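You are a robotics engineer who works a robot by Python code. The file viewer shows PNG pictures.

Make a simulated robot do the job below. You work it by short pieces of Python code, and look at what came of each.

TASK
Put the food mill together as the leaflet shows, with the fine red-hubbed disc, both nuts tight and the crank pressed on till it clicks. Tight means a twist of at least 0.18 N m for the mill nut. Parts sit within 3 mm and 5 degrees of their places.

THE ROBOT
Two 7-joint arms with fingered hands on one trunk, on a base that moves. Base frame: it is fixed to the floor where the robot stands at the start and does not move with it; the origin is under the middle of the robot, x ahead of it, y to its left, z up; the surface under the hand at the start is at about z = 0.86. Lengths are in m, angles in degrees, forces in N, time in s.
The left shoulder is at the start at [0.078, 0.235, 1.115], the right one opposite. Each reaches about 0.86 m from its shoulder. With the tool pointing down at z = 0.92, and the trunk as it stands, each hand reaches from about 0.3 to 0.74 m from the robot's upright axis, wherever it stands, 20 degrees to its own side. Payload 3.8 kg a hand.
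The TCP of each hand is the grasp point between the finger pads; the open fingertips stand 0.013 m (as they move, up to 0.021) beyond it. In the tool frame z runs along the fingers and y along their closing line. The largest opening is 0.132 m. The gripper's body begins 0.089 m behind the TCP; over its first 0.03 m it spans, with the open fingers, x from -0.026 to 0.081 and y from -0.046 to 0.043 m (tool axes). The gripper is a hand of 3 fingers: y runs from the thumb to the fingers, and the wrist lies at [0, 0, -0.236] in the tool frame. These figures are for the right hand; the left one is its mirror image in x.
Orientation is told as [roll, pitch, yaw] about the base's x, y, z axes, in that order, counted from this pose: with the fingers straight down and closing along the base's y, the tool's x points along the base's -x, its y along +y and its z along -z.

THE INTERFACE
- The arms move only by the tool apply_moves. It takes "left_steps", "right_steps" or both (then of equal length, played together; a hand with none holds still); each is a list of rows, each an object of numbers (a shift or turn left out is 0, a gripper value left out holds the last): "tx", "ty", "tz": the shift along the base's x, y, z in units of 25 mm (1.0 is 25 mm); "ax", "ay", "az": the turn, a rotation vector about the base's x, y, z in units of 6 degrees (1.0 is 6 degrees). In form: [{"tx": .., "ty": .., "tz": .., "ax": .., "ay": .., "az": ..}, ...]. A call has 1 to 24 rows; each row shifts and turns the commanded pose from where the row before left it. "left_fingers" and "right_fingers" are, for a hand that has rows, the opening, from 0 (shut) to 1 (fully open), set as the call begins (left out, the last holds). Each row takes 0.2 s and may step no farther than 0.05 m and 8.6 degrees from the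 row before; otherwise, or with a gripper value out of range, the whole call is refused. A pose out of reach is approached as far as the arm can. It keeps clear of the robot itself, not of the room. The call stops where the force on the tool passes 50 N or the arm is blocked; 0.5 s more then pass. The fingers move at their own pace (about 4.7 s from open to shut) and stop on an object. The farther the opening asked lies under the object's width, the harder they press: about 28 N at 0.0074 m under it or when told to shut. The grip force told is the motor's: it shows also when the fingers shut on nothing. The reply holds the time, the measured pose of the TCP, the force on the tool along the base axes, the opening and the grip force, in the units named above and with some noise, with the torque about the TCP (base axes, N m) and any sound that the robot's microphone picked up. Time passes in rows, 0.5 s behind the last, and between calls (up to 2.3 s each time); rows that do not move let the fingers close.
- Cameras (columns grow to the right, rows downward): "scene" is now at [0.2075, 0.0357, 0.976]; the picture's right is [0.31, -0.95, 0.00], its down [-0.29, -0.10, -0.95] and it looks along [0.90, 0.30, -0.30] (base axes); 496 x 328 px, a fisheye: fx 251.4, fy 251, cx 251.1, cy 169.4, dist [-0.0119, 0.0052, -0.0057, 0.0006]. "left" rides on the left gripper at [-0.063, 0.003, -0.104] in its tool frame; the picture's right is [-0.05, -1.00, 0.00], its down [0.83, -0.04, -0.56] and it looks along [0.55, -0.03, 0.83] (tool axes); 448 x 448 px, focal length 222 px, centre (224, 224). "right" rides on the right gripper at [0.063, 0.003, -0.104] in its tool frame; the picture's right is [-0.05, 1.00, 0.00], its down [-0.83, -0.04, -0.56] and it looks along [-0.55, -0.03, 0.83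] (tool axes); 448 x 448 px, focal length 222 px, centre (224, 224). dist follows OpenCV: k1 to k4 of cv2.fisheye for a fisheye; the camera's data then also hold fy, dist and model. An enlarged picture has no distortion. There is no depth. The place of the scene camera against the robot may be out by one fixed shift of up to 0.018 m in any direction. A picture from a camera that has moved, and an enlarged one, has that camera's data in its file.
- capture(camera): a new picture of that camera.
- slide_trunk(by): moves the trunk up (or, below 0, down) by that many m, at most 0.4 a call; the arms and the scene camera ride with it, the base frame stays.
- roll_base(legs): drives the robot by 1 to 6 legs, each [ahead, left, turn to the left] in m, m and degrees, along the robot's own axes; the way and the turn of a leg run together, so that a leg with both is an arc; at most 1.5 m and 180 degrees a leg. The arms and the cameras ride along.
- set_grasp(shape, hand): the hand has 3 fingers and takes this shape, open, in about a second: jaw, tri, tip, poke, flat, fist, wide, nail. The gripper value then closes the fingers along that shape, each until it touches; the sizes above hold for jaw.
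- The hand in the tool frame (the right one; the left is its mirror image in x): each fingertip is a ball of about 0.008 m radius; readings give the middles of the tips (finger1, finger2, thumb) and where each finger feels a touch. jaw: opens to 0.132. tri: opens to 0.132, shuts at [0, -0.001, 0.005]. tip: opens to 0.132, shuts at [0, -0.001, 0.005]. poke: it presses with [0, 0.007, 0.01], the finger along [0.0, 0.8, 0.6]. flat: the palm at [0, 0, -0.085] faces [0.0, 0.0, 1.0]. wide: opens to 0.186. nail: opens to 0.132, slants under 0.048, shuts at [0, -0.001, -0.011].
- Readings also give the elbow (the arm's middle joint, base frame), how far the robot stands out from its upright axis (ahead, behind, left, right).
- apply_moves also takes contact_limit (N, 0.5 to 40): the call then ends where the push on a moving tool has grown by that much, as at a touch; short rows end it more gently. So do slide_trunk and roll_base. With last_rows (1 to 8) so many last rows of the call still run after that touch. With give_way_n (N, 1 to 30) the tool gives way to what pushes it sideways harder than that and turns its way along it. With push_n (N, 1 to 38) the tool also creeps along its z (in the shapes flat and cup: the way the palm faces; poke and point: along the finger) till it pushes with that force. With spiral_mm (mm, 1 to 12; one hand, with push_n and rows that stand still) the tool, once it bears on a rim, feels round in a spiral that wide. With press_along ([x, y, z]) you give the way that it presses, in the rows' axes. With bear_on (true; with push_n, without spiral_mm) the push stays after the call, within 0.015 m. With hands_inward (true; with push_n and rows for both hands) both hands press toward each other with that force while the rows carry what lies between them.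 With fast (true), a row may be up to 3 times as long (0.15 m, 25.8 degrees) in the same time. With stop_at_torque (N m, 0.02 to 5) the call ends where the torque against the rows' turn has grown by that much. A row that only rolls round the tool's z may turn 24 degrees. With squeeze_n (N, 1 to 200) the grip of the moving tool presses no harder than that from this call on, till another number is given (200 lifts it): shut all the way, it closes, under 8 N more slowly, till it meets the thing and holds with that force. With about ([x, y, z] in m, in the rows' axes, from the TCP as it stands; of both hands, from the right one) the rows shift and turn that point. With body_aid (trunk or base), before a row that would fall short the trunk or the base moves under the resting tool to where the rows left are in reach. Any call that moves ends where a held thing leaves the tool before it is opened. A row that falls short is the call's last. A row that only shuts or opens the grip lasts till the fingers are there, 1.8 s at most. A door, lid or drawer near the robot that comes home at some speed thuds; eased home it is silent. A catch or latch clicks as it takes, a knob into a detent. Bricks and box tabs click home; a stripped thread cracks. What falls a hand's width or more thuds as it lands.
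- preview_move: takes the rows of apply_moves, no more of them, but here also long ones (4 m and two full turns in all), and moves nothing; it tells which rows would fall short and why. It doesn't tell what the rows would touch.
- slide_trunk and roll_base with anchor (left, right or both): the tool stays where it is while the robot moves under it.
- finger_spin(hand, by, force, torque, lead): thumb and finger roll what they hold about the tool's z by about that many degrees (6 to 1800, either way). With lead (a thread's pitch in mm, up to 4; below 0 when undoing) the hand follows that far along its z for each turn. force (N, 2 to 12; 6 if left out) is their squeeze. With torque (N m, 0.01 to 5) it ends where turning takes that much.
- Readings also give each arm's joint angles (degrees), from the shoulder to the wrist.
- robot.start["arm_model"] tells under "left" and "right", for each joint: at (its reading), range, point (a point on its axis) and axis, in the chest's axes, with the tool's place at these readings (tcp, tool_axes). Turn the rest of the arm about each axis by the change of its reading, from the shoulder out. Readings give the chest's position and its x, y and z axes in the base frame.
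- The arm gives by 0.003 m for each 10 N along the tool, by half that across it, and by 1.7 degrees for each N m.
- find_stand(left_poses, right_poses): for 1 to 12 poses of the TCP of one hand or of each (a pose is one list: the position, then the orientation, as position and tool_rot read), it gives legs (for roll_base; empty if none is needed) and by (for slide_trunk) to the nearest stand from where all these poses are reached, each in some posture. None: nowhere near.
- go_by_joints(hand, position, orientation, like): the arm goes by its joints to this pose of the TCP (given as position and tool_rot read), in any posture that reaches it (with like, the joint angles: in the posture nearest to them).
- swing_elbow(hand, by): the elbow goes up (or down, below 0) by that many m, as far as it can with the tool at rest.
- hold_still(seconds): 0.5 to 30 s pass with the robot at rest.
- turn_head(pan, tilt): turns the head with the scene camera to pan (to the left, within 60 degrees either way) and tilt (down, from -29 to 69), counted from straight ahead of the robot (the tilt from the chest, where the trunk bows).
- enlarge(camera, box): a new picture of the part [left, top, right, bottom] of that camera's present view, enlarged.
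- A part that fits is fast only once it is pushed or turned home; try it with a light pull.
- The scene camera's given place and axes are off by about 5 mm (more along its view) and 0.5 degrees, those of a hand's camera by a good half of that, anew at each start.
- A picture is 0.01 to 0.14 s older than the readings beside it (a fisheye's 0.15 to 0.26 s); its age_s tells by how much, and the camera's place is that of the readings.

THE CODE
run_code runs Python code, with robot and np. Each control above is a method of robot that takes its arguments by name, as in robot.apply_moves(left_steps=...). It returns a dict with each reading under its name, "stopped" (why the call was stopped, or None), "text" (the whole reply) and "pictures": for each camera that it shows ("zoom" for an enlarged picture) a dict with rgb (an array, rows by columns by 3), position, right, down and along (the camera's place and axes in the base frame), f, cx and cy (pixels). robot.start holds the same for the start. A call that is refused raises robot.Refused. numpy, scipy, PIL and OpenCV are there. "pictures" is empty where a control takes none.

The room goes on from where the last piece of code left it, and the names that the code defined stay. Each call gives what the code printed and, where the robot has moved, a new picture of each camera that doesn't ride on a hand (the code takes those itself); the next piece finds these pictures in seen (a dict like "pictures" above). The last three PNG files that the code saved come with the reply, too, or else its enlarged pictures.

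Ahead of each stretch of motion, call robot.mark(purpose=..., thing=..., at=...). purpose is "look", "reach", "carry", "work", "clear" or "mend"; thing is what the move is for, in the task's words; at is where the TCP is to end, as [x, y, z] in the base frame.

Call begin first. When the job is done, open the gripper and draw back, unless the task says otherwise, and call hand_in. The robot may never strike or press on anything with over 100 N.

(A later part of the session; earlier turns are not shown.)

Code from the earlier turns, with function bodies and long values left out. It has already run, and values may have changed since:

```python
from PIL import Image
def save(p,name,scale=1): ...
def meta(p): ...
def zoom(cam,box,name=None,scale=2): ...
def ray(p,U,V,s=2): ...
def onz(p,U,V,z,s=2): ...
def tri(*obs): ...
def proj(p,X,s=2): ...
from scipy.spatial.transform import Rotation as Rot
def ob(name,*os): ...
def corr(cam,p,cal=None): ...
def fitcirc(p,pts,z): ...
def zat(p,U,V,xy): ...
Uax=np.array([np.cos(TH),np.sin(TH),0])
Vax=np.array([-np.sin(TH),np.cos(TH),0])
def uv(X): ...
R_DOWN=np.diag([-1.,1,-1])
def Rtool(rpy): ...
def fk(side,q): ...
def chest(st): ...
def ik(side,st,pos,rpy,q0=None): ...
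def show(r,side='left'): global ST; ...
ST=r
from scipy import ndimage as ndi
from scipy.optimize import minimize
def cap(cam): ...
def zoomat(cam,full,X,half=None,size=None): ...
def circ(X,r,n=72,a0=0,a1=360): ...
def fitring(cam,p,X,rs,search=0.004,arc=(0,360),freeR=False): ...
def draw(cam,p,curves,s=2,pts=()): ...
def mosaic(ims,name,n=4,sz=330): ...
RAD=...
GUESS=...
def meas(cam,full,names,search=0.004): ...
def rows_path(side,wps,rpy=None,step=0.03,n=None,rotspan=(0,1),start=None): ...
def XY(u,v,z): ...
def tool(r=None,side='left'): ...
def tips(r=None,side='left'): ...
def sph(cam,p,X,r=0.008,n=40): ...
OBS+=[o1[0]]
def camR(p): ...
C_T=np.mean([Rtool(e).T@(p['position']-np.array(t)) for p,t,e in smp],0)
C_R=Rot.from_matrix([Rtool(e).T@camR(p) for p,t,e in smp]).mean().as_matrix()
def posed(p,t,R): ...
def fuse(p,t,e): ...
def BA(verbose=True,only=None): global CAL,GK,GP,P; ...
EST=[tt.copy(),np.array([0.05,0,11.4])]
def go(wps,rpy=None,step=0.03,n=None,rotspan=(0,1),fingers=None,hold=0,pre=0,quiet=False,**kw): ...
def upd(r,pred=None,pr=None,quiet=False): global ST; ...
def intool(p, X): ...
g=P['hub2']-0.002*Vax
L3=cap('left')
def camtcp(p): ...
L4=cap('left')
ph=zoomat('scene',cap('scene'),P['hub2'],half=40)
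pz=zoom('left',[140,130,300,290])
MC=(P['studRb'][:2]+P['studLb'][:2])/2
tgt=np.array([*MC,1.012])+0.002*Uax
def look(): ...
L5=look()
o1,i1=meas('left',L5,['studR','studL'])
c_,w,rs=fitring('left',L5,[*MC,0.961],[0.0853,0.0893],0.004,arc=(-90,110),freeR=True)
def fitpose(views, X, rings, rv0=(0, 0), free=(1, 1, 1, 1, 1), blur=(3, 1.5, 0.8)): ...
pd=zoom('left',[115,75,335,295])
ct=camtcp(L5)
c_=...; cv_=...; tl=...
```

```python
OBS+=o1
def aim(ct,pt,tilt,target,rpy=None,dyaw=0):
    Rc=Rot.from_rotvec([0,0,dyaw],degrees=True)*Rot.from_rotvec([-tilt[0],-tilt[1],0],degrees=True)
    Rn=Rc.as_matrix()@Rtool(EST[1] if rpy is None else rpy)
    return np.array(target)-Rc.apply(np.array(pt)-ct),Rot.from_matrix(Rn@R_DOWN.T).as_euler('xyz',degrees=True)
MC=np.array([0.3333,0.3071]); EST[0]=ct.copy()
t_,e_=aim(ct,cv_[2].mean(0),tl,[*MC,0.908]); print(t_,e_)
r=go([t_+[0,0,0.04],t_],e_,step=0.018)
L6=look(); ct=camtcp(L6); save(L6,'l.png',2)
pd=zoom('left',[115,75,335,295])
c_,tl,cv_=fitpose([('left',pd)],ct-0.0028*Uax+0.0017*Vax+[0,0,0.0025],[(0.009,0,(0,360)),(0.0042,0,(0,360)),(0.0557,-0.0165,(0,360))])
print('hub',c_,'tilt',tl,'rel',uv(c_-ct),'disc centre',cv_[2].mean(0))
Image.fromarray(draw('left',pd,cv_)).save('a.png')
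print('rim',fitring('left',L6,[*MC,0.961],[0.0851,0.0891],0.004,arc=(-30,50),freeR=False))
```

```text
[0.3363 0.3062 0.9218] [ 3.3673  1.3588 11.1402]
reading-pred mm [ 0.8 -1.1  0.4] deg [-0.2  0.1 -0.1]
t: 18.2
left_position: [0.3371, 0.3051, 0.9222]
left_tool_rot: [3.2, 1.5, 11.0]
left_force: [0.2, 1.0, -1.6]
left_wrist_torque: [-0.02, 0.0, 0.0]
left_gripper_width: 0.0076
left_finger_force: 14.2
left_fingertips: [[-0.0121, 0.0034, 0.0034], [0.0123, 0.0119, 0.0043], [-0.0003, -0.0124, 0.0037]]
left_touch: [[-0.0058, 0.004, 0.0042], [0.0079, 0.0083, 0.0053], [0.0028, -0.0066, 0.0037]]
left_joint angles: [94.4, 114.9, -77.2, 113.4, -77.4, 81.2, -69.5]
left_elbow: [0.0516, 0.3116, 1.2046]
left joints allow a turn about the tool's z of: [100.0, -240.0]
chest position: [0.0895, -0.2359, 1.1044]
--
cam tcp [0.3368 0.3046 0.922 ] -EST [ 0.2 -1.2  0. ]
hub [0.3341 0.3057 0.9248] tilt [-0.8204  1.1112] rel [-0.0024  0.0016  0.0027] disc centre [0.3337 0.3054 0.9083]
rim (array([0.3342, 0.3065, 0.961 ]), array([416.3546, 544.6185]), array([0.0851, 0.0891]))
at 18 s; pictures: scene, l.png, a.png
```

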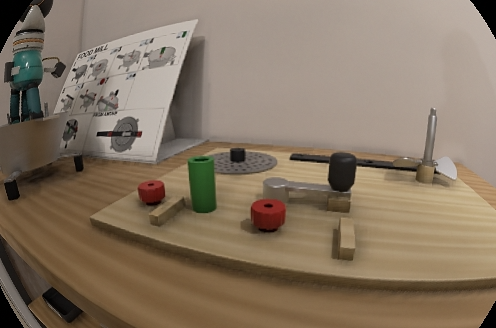

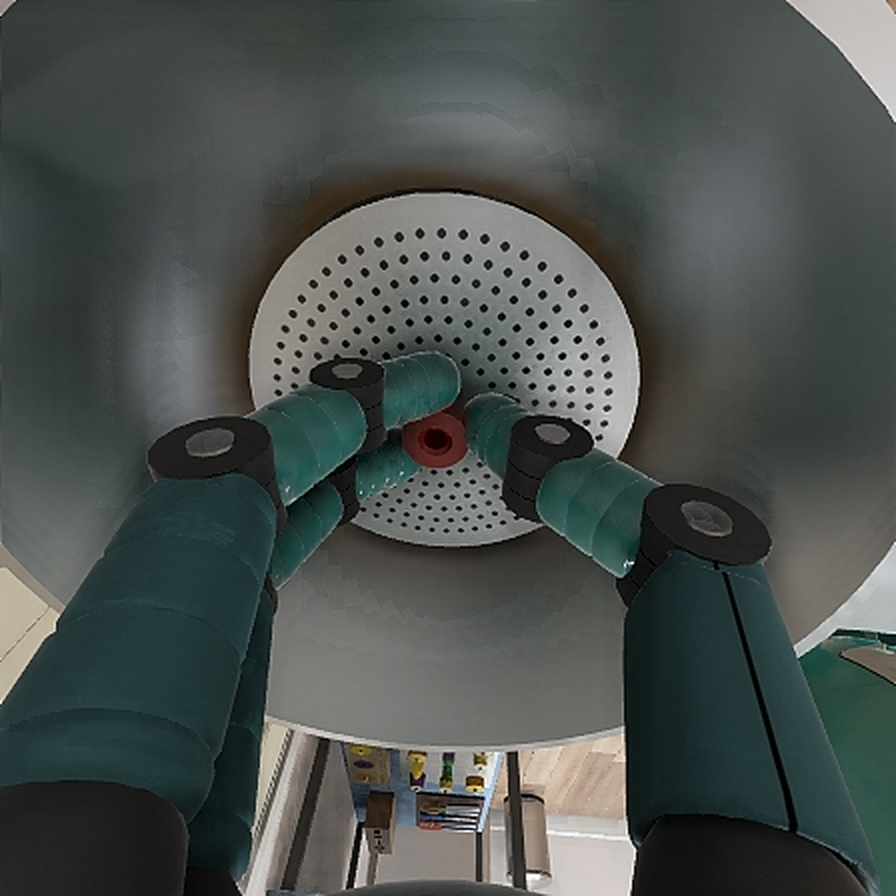

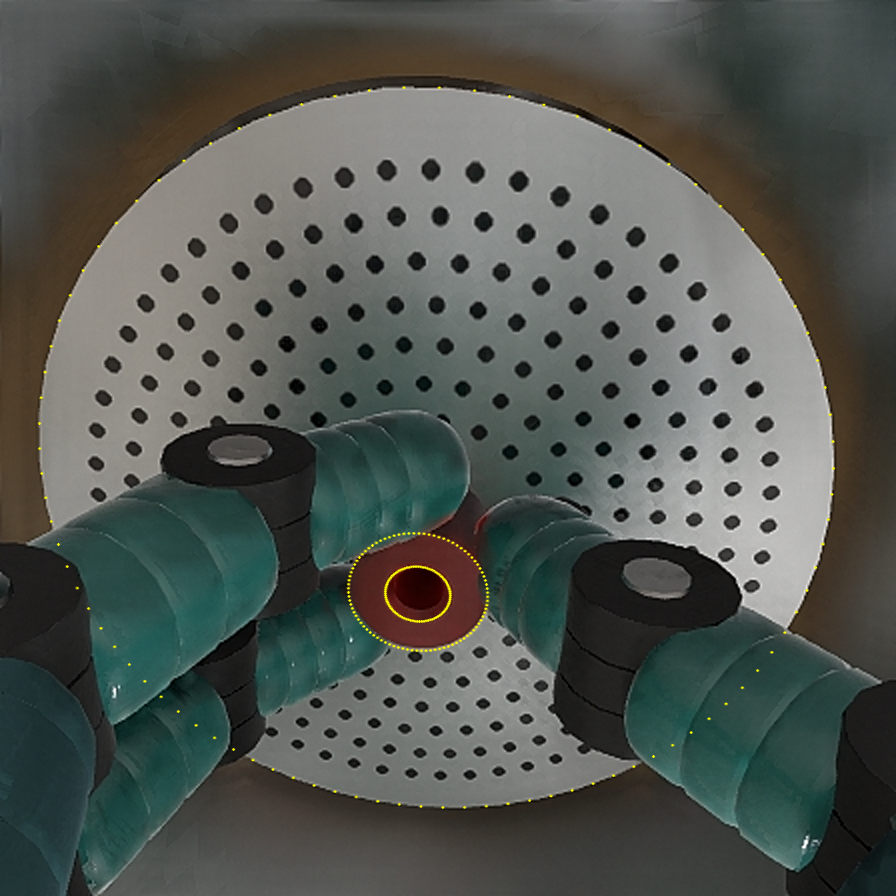

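```python
EST[0]=ct.copy()
t_,e_=aim(ct,cv_[2].mean(0),tl*0.6,[0.3338,0.3066,0.888]); print(t_,e_)
r=go([[t_[0],t_[1],ct[2]-0.005],t_],e_,n=8,contact_limit=3)
L7=look(); ct=camtcp(L7)
pd=zoom('left',[100,60,350,310])
c_,tl,cv_=fitpose([('left',pd)],ct-0.0028*Uax+0.0017*Vax+[0,0,0.0025],[(0.009,0,(0,360)),(0.0042,0,(0,360)),(0.0557,-0.0165,(0,360))])
print('hub',c_,'tilt',tl,'rel',uv(c_-ct),'disc centre',cv_[2].mean(0))
Image.fromarray(draw('left',pd,cv_)).save('a.png')
```

```text
[0.3367 0.3056 0.9018] [ 3.6387  0.6806 11.0766]
reading-pred mm [ 1.9 -0.1  4.8] deg [-0.2  0.2 -0.1]
t: 20.1
left_position: [0.3386, 0.3055, 0.9066]
left_tool_rot: [3.4, 0.9, 11.0]
left_force: [0.0, 0.4, 0.3]
left_wrist_torque: [0.0, -0.01, 0.0]
left_gripper_width: 0.0085
left_finger_force: 13.9
left_fingertips: [[-0.0121, 0.0034, 0.0034], [0.0125, 0.0128, 0.0054], [-0.0003, -0.0124, 0.0037]]
left_touch: [[-0.0065, 0.0049, 0.0038], [0.008, 0.0081, 0.0049], [0.0024, -0.0067, 0.0028]]
left_joint angles: [92.9, 114.8, -78.1, 114.0, -78.6, 78.3, -69.2]
left_elbow: [0.0512, 0.3111, 1.2085]
left joints allow a turn about the tool's z of: [100.0, -240.0]
chest position: [0.0894, -0.236, 1.1043]
stopped in row 7 (left hand): the force on the tool changed by as much as was asked; the commanded pose now lies on the row's line, as far along as the tool got
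--
cam tcp [0.3372 0.3052 0.9084] -EST [-0.2 -0.4  1.8]
hub [0.3343 0.3065 0.9112] tilt [0.0792 0.3089] rel [-0.0026  0.0019  0.0029] disc centre [0.3342 0.3066 0.8947]
at 20 s; pictures: scene, a.png
```

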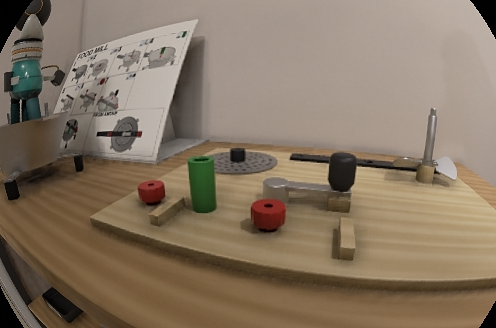

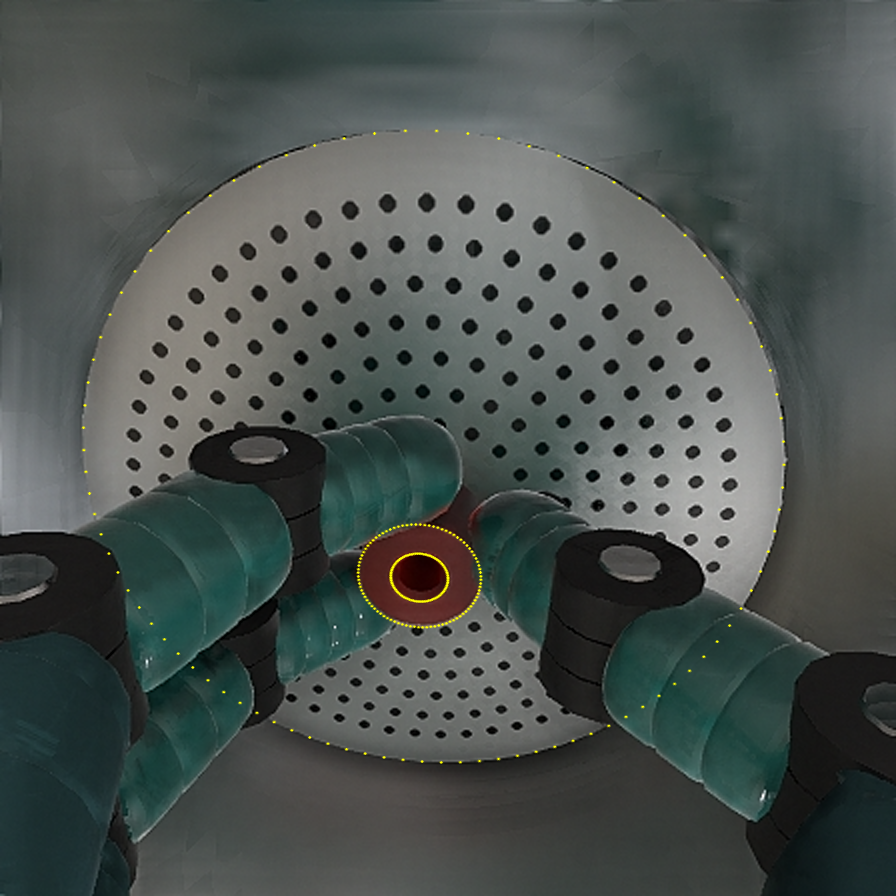

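```python
EST[0]=(ct+np.array(ST['left_position']))/2
up=np.array([0.340,0.285,1.015])
robot.mark(purpose='clear',thing='fine red-hubbed disc',at=up.tolist())
r=go([EST[0]+[0,0,0.03],up],[0,0,11.3],step=0.025,pre=3,fingers=0.27,rotspan=(0.25,1))
L8=look(); save(L8,'l.png',2)
o1,i1=meas('left',L8,['studR','studL'])
pd=zoomat('left',L8,[*MC,0.895],half=75)
c_,tl,cv_=fitpose([('left',pd)],[*MC,0.91],[(0.009,0,(0,360)),(0.0042,0,(0,360)),(0.0557,-0.0165,(0,360))])
print('hub',c_,'tilt',tl,'disc centre',cv_[2].mean(0))
Image.fromarray(draw('left',pd,cv_)).save('a.png'); mosaic(i1,'c.png')
```

```text
reading-pred mm [ 0.   0.3 -0.5] deg [0.4 0.1 0. ]
t: 23.2
left_position: [0.34, 0.2853, 1.0145]
left_tool_rot: [0.4, 0.1, 11.3]
left_force: [0.4, 0.6, 0.7]
left_wrist_torque: [-0.02, 0.0, 0.03]
left_gripper_width: 0.0352
left_finger_force: 0.0
left_fingertips: [[-0.0124, 0.0261, 0.0052], [0.0123, 0.0258, 0.0056], [-0.0007, -0.0273, 0.0042]]
left_joint angles: [99.6, 116.3, -65.7, 110.7, -69.2, 94.9, -68.8]
left_elbow: [0.0457, 0.3059, 1.2169]
left joints allow a turn about the tool's z of: [100.0, -240.0]
chest position: [0.0895, -0.236, 1.1043]
--
cam tcp [0.3389 0.2847 1.0123] -EST [-1.1 -0.4 -2.5]
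left studR [0.3551 0.2076 0.9814] [ 0.7 -0.2] [0.002]
left studL [0.3155 0.406  0.9814] [ 2.  -3.3] [0.002]
hub [0.3344 0.3072 0.91  ] tilt [ 1.5954 -0.0844] disc centre [0.3344 0.3076 0.8935]
at 23 s; pictures: scene, l.png, a.png, c.png
```

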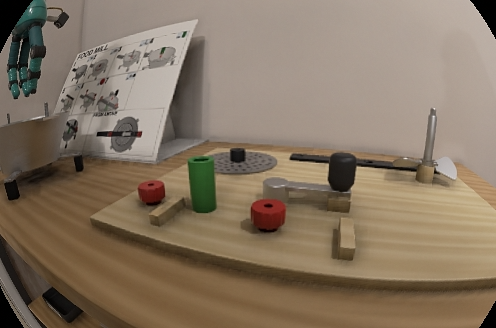

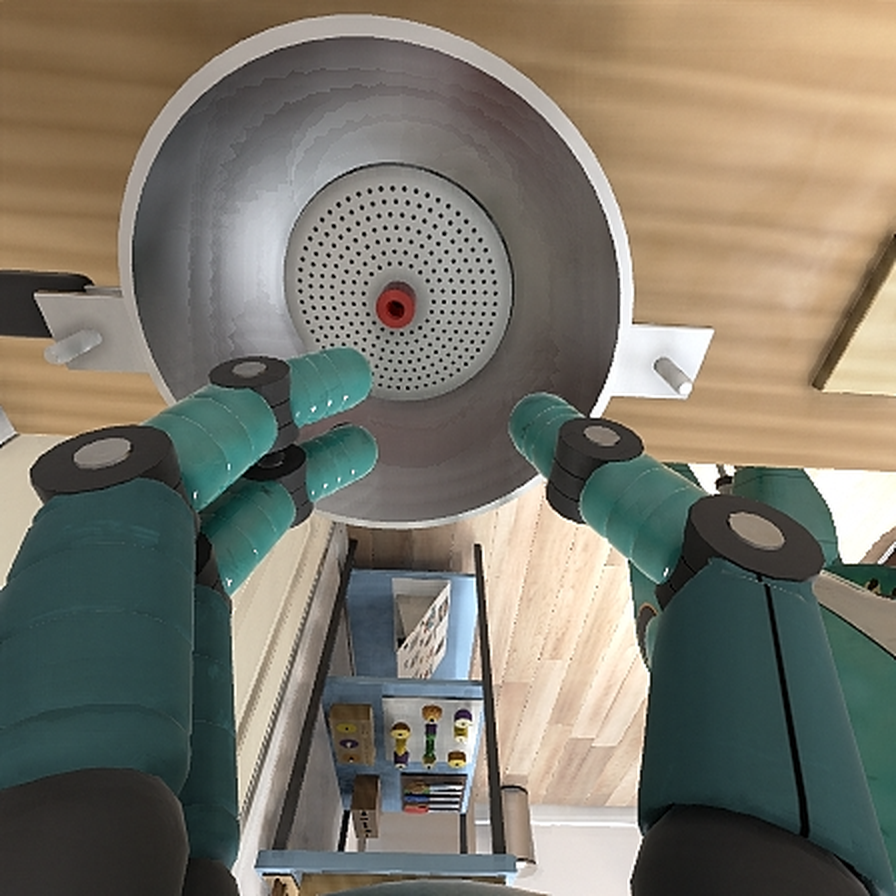

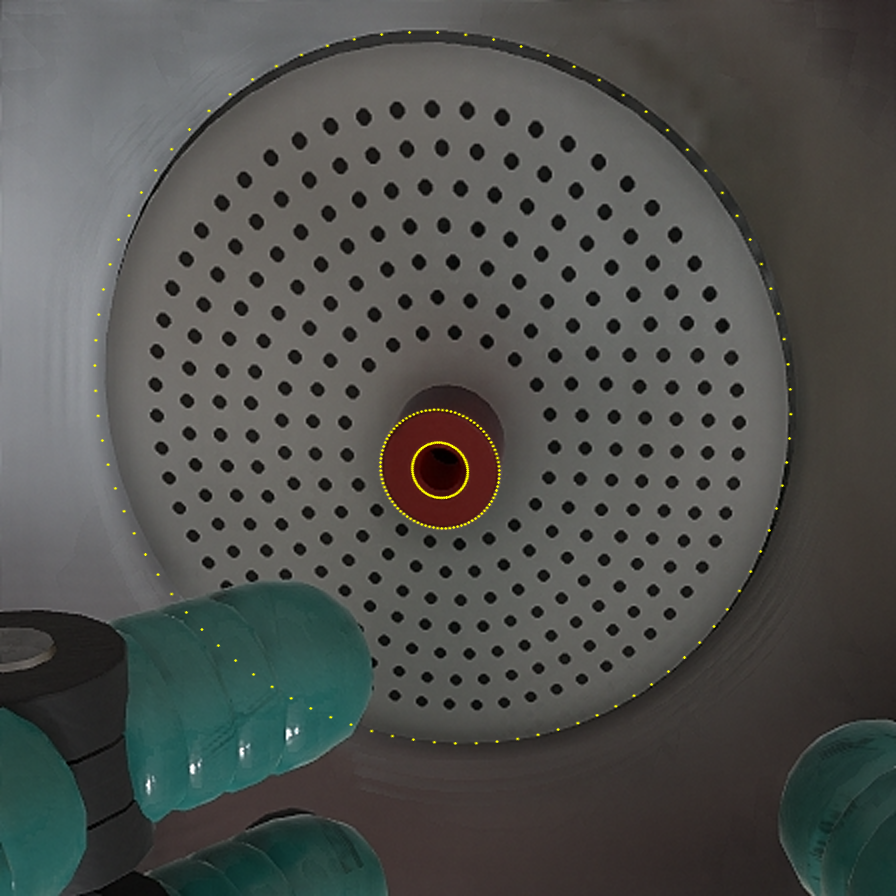

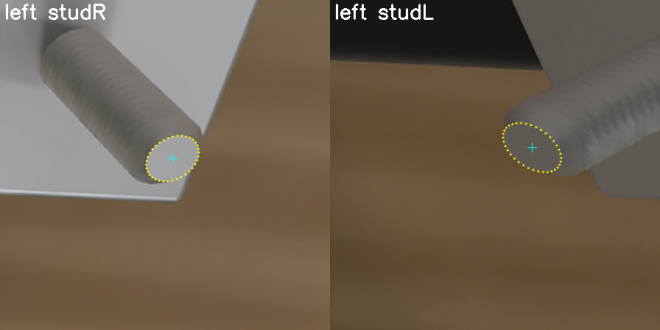

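```python
_zoom=zoom
LP=[None]
def look(w=0.25):
    L=cap('left'); c_=camtcp(L); print('cam tcp',c_,'-EST',np.round((c_-EST[0])*1e3,1))
    EST[0]=(1-w)*EST[0]+w*c_
    R=Rot.from_matrix([Rtool(EST[1]),camR(L)@C_R.T]).mean().as_matrix()
    LP[0]=(EST[0].copy(),R); return posed(L,*LP[0])
def zoom(cam,box,name=None,scale=2):
    p=_zoom(cam,box,name,scale)
    return posed(p,*LP[0]) if cam=='left' else p
def upd(r,pred=None,pr=None,quiet=False):
    global ST
    ST=r; m=np.array(r['left_position']); e=np.array(r['left_tool_rot'])
    if pred is not None: print('reading-pred mm',np.round((m-pred)*1e3,1),'deg',np.round(e-pr,1))
    EST[0]=m if pred is None else np.where(abs(m-pred)<0.003,0.65*pred+0.35*m,m)
    EST[1]=e if pr is None else np.where(abs(e-pr)<0.6,0.4*pr+0.6*e,e)
    if not quiet: show(r)
L8=look(); RAD['hubM']=[0.009,0.0042]; GUESS['hubM']=[*MC,0.91]
o1,i1=meas('left',L8,['studR','studL','hubM']); OBS+=o1
sh=P['shaft']
robot.mark(purpose='reach',thing='blade shaft',at=[float(sh[0]),float(sh[1]),0.948])
r=robot.set_grasp(shape='tip',hand='left'); upd(r,EST[0],EST[1])
r=go([XY(0.45,-0.05,1.025),[sh[0],sh[1],1.005]],[0,0,11.3],n=20,fingers=0.24)
L9=look(); save(L9,'l.png',2)
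Sj=zoom('scene',[370,50,496,190],'b.png')
```

```text
cam tcp [0.3389 0.2847 1.0123] -EST [-1.1 -0.4 -2.5]
left studR [0.3553 0.2064 0.9814] [ 0.9 -1.3] [0.002]
left studL [0.3152 0.4077 0.9814] [ 1.7 -1.6] [0.002]
left hubM [0.3347 0.3074 0.91  ] [1.4 0.3] [0.009  0.0042]
reading-pred mm [ 0.3  0.5 -0.1] deg [0.2 0.2 0. ]
t: 24.1
left_position: [0.34, 0.2855, 1.0141]
left_tool_rot: [0.4, 0.2, 11.3]
left_force: [-0.7, -0.2, 0.3]
left_wrist_torque: [0.0, -0.03, 0.02]
left_gripper_width: 0.1316
left_finger_force: 0.1
left_fingertips: [[-0.0119, 0.0725, 0.0054], [0.0123, 0.0733, 0.0057], [-0.0007, -0.073, 0.0051]]
left_joint angles: [99.5, 116.3, -65.7, 110.7, -69.2, 94.9, -68.8]
left_elbow: [0.0457, 0.3059, 1.2169]
chest position: [0.0895, -0.2359, 1.1044]
--
reading-pred mm [-0.  -0.1  1.5] deg [0.1 0.  0. ]
t: 28.6
left_position: [0.5908, -0.2294, 1.0065]
left_tool_rot: [0.1, 0.0, 11.3]
left_force: [-0.8, 0.1, -0.1]
left_wrist_torque: [0.0, 0.01, 0.01]
left_gripper_width: 0.0314
left_finger_force: 0.0
left_fingertips: [[-0.0122, 0.023, 0.0045], [0.0117, 0.0215, 0.0053], [-0.0006, -0.0249, 0.0041]]
left_joint angles: [126.6, 21.0, -72.4, 59.9, -79.8, 98.5, -22.5]
left_elbow: [0.4035, -0.0029, 1.1931]
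left joints allow a turn about the tool's z of: [150.0, -200.0]
chest position: [0.0895, -0.236, 1.1042]
--
cam tcp [ 0.5913 -0.231   1.0051] -EST [ 0.5 -1.6 -0.4]
at 29 s; pictures: scene, l.png, b.png
```

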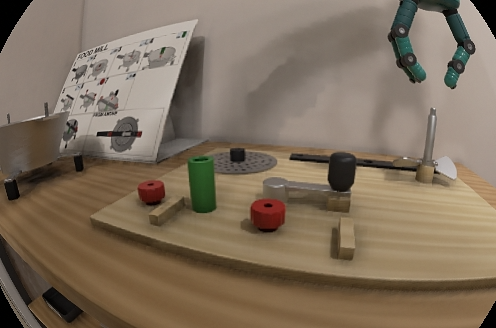

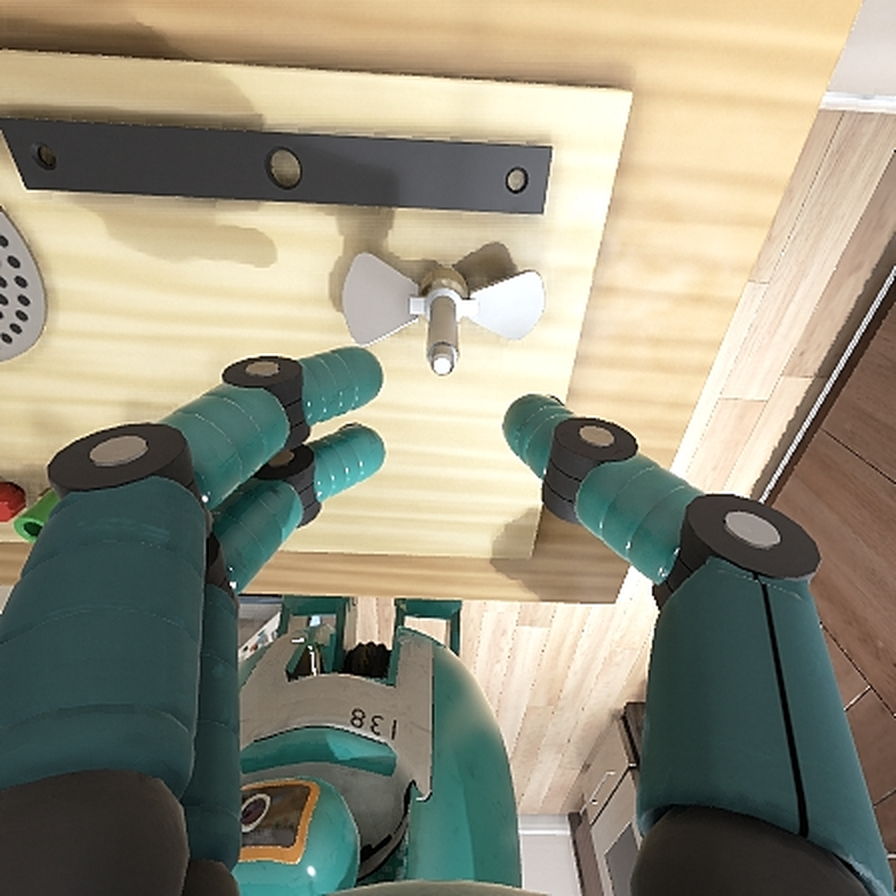

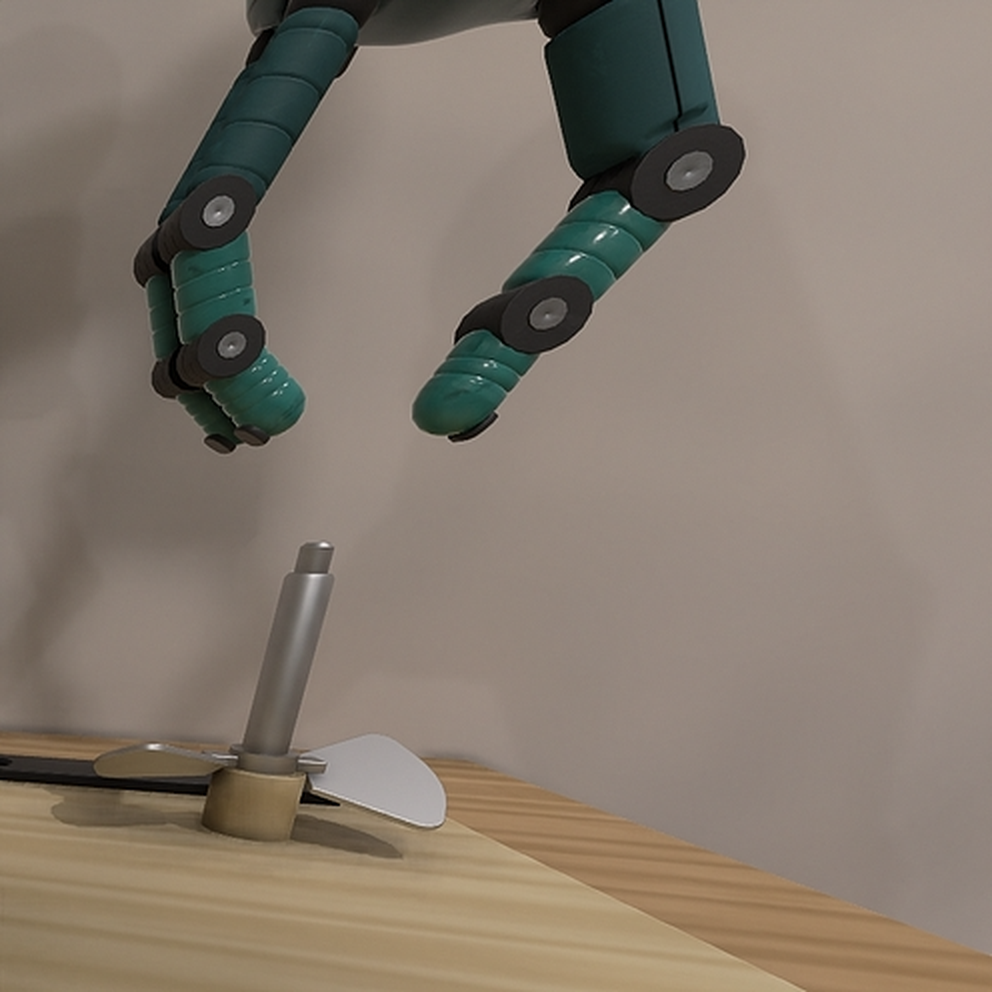

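```python
RAD.update(shaft=[0.0027],barc=[0.008],bare=[0.005],bare2=[0.005]); GUESS['bare2']=2*P['barc']-P['bare']
o1,i1=meas('left',L9,['shaft','barc','bare','bare2'])
pc=zoomat('left',L9,[*P['shaft'][:2],0.92],half=38)
c_,w,rs=fitring('left',pc,[*P['shaft'][:2],0.8985],[0.009],0.003,arc=(-50,70),freeR=False); print('collar',c_)
Image.fromarray(draw('left',pc,[circ(c_,0.009,36),circ([*P['shaft'][:2],0.9545],0.0055,24)])).save('b.png')
mosaic(i1,'a.png')
```

```text
left shaft [ 0.5909 -0.2293  0.9643] [ 0.1 -0. ] [0.0028]
left barc [ 0.6266 -0.1479  0.8751] [-0.6  1.1] [0.0081]
left bare [ 0.6053 -0.0468  0.875 ] [-0.9  1.9] [0.0049]
left bare2 [ 0.6475 -0.2488  0.8752] [-0.6  0.5] [0.0052]
collar [ 0.5913 -0.2292  0.8985]
at 29 s; pictures: b.png, a.png
```

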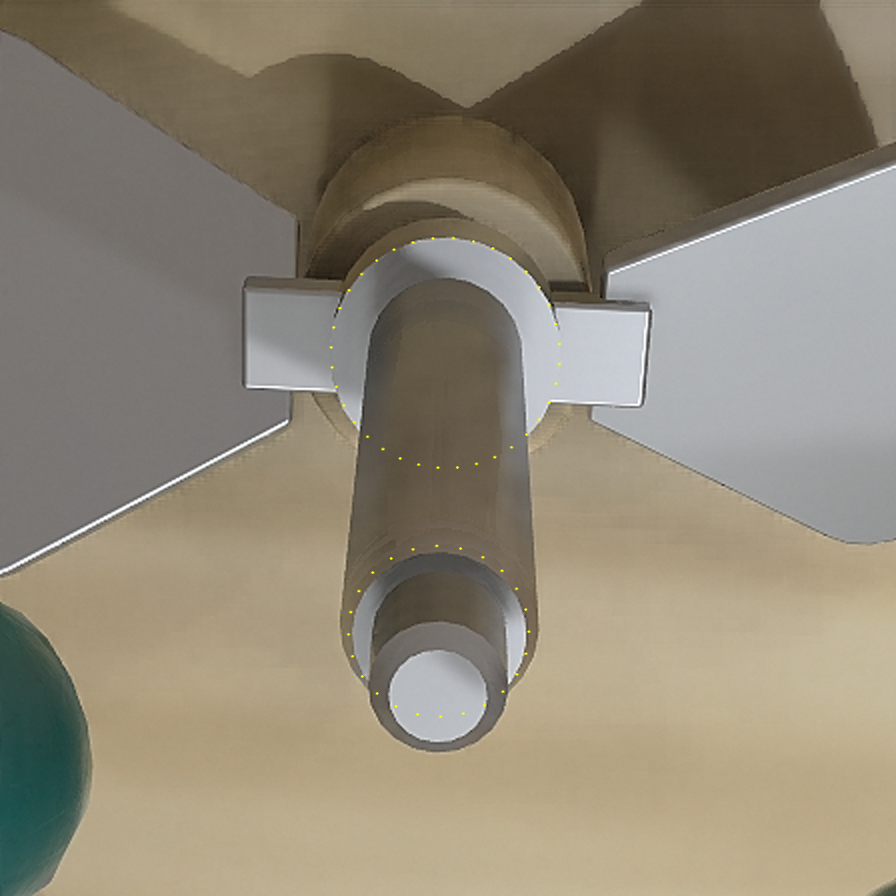

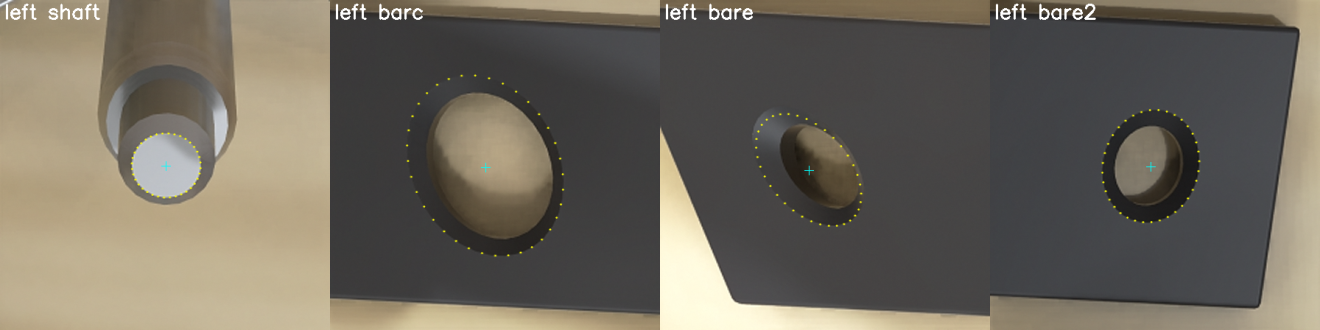

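```python
OBS+=[o for o in o1 if o[0]!='bare']
SH=np.array([0.591,-0.2293,0.9643])
g=SH-0.0058*Uax+0.0006*Vax; g[2]=0.9495
r=go([g+[0,0,0.025],g],[0,0,11.3],step=0.015)
L10=look(); o1,i1=meas('left',L10,['shaft'])
X=onz(corr('left',o1[0][2]),o1[0][3],o1[0][4],0.9643); print('in tool',intool(L10,X))
pz=zoom('left',[140,130,300,290]); save(pz,'a.png',2)
ph=zoomat('scene',cap('scene'),SH-[0,0,0.02],half=30); save(ph,'b.png',2)
```

```text
reading-pred mm [0.  1.4 0.6] deg [ 0.  -0.1  0.1]
t: 29.8
left_position: [0.5852, -0.2284, 0.9501]
left_tool_rot: [0.0, -0.1, 11.4]
left_force: [-0.5, 0.1, 0.3]
left_wrist_torque: [0.0, 0.01, 0.01]
left_gripper_width: 0.0314
left_finger_force: 0.1
left_fingertips: [[-0.0122, 0.023, 0.0045], [0.0117, 0.0215, 0.0053], [-0.0006, -0.0249, 0.0041]]
left_joint angles: [121.5, 22.0, -74.5, 66.3, -82.6, 93.5, -19.2]
left_elbow: [0.4074, 0.014, 1.1624]
left joints allow a turn about the tool's z of: [150.0, -190.0]
chest position: [0.0896, -0.2359, 1.1042]
--
cam tcp [ 0.585  -0.2283  0.9497] -EST [-0.2  1.   0. ]
left shaft [ 0.5906 -0.2299  0.9643] [-0.2 -0.6] [0.0029]
in tool [-0.0052 -0.0019 -0.0146]
at 30 s; pictures: scene, a.png, b.png
```

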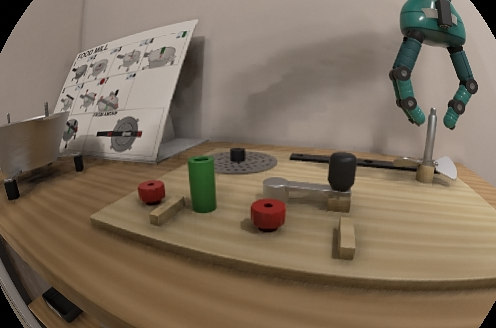

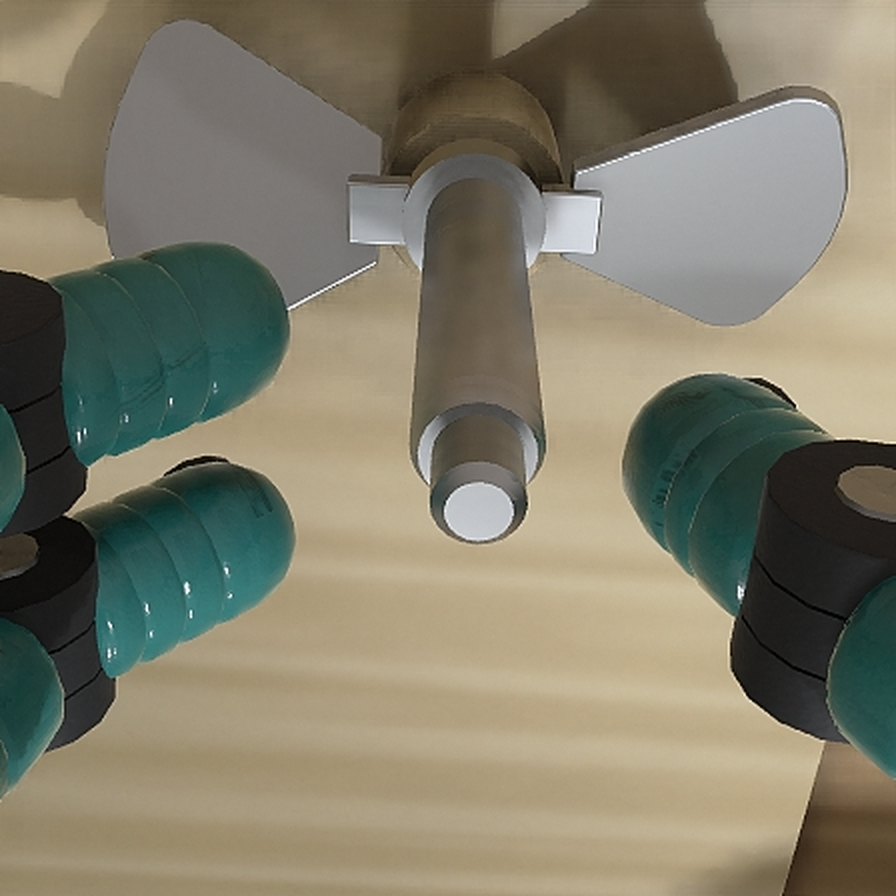

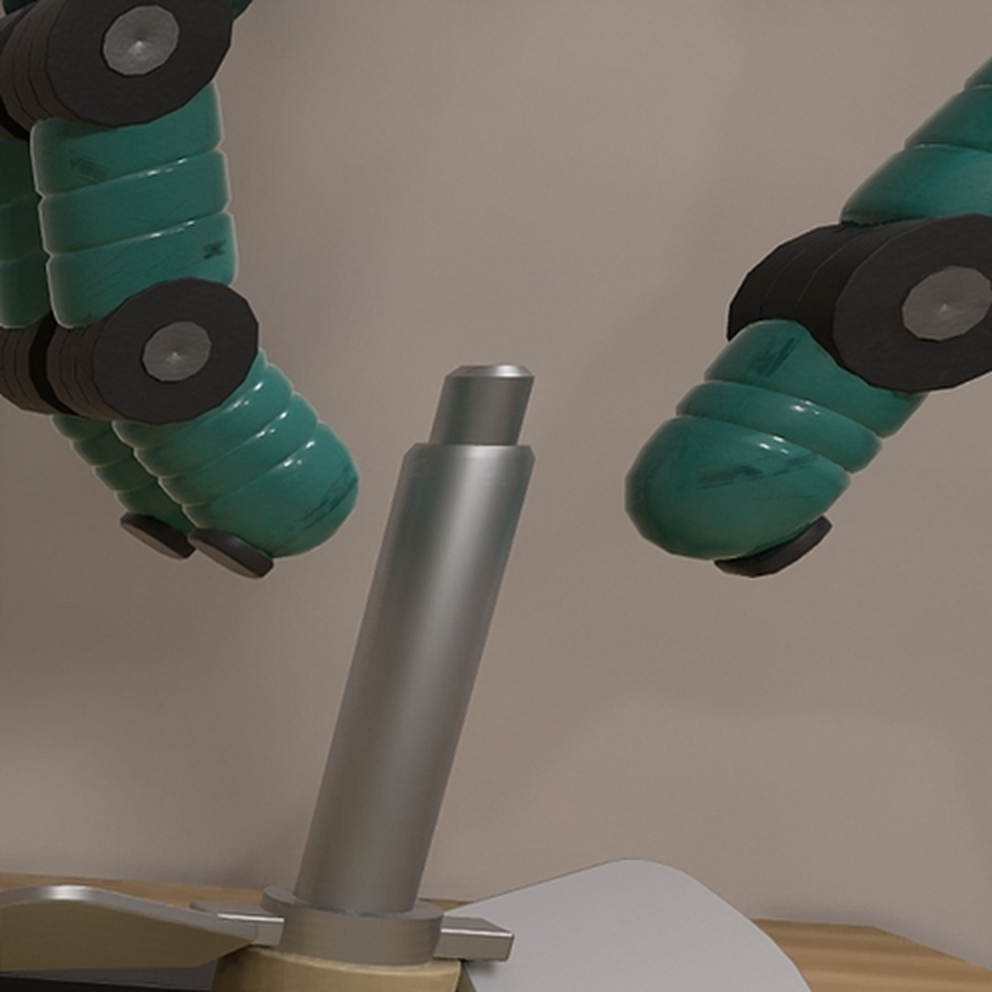

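```python
OBS+=o1
r=go([EST[0]-0.0005*Uax-0.0013*Vax],n=2,hold=6,fingers=0.0,squeeze_n=7)
L10=look(); o1,i1=meas('left',L10,['shaft'])
X=onz(corr('left',o1[0][2]),o1[0][3],o1[0][4],0.9643); print('in tool',intool(L10,X))
pz=zoom('left',[140,130,300,290]); save(pz,'a.png',2)
ph=zoomat('scene',cap('scene'),SH-[0,0,0.02],half=30); save(ph,'b.png',2)
```

```text
reading-pred mm [-0.   0.2  0.3] deg [ 0. -0.  0.]
t: 33.0
left_position: [0.5849, -0.2303, 0.95]
left_tool_rot: [0.0, -0.1, 11.4]
left_force: [0.2, 0.2, 0.0]
left_mean force: [0.37, 0.45, -0.25]
left_wrist_torque: [0.03, 0.01, 0.01]
left_gripper_width: 0.0024
left_finger_force: 7.4
left_fingertips: [[-0.0124, 0.0115, 0.0062], [0.0122, 0.0018, 0.003], [-0.0006, -0.0099, 0.0039]]
left_touch: [[-0.0093, 0.0054, 0.0055], -, [-0.0026, -0.0039, 0.004]]
left_joint angles: [121.5, 21.7, -74.5, 66.1, -82.6, 93.5, -19.0]
left_elbow: [0.4087, 0.0092, 1.1649]
left joints allow a turn about the tool's z of: [150.0, -190.0]
chest position: [0.0895, -0.2359, 1.1042]
--
cam tcp [ 0.5838 -0.231   0.9498] -EST [-1.1 -0.6 -0. ]
left shaft [ 0.5899 -0.2282  0.9643] [-0.9  1.1] [0.0029]
in tool [-0.0056  0.0013 -0.0145]
at 33 s; pictures: scene, a.png, b.png
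```

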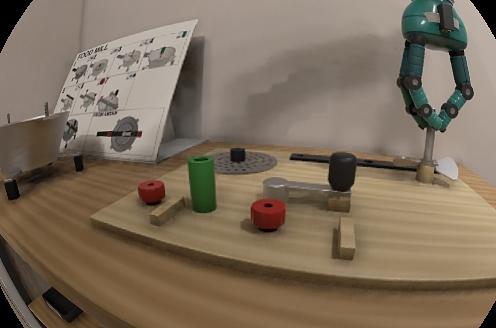

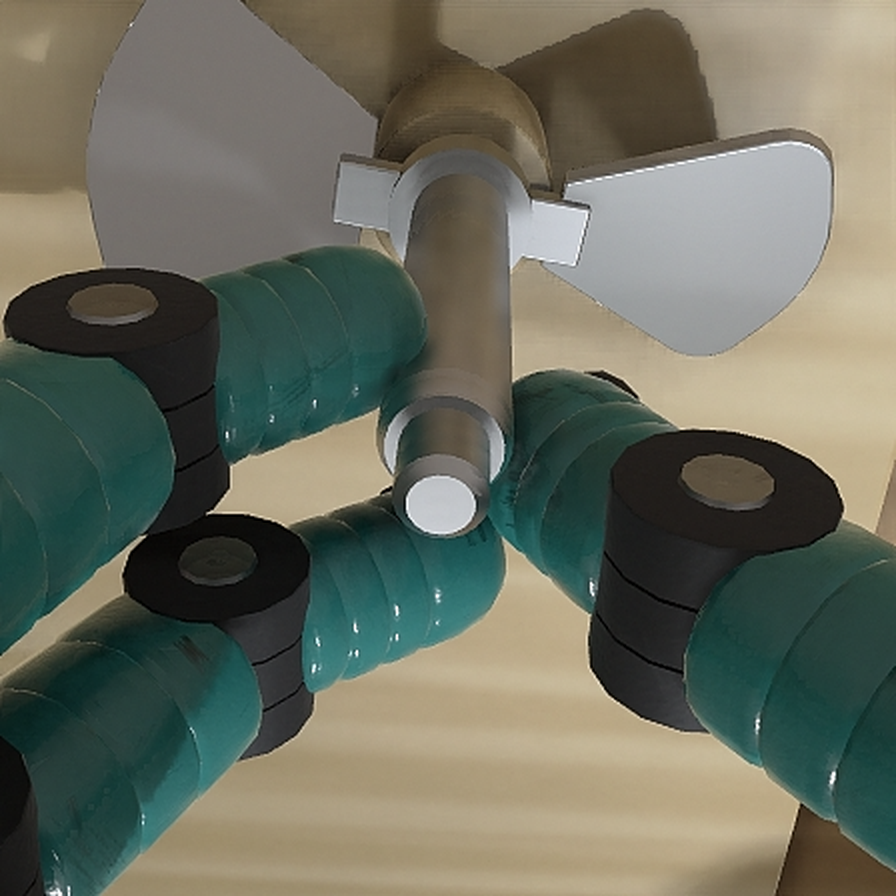

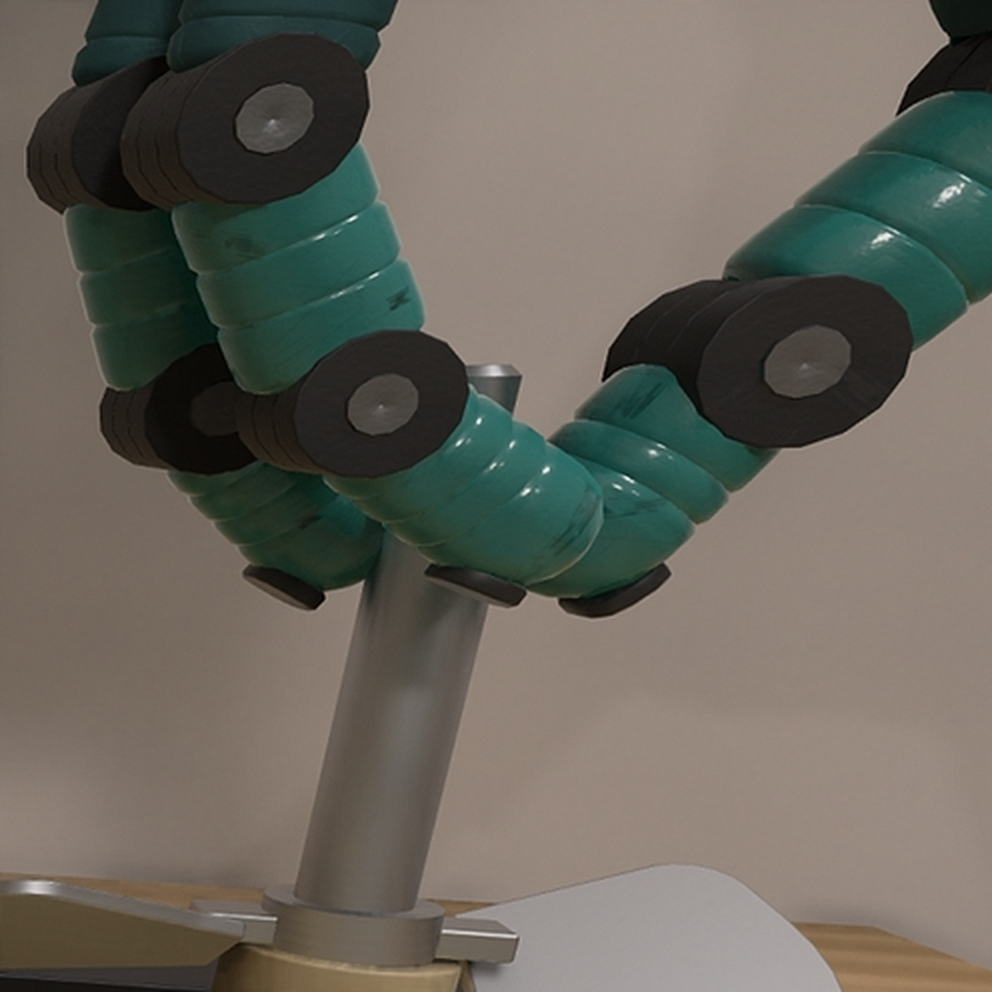

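```python
robot.mark(purpose='carry',thing='blade shaft',at=[0.329,0.305,0.968])
r=go([EST[0]+[0,0,0.045]],n=6)
L11=look()
pz=zoom('left',[140,130,300,290]); save(pz,'a.png',2)
ph=zoomat('scene',cap('scene'),SH+[0,0,0.0],half=48); save(ph,'b.png',2)
```

```text
reading-pred mm [0.5 0.3 0.4] deg [ 0. -0.  0.]
t: 34.5
left_position: [0.5851, -0.2303, 0.9952]
left_tool_rot: [0.0, -0.1, 11.4]
left_force: [-0.4, -1.0, 0.1]
left_wrist_torque: [-0.01, 0.01, 0.01]
left_gripper_width: 0.0023
left_finger_force: 6.4
left_fingertips: [[-0.0124, 0.0115, 0.0062], [0.0122, 0.0018, 0.003], [-0.0006, -0.0099, 0.0039]]
left_touch: [[-0.0093, 0.0064, 0.0053], -, [-0.0033, -0.0037, 0.0034]]
left_joint angles: [125.4, 21.9, -72.5, 63.2, -80.3, 97.4, -20.5]
left_elbow: [0.403, 0.0055, 1.1882]
left joints allow a turn about the tool's z of: [150.0, -220.0]
chest position: [0.0895, -0.2359, 1.1042]
--
cam tcp [ 0.5843 -0.2304  0.996 ] -EST [-0.5  0.1  1.1]
at 35 s; pictures: scene, a.png, b.png
```

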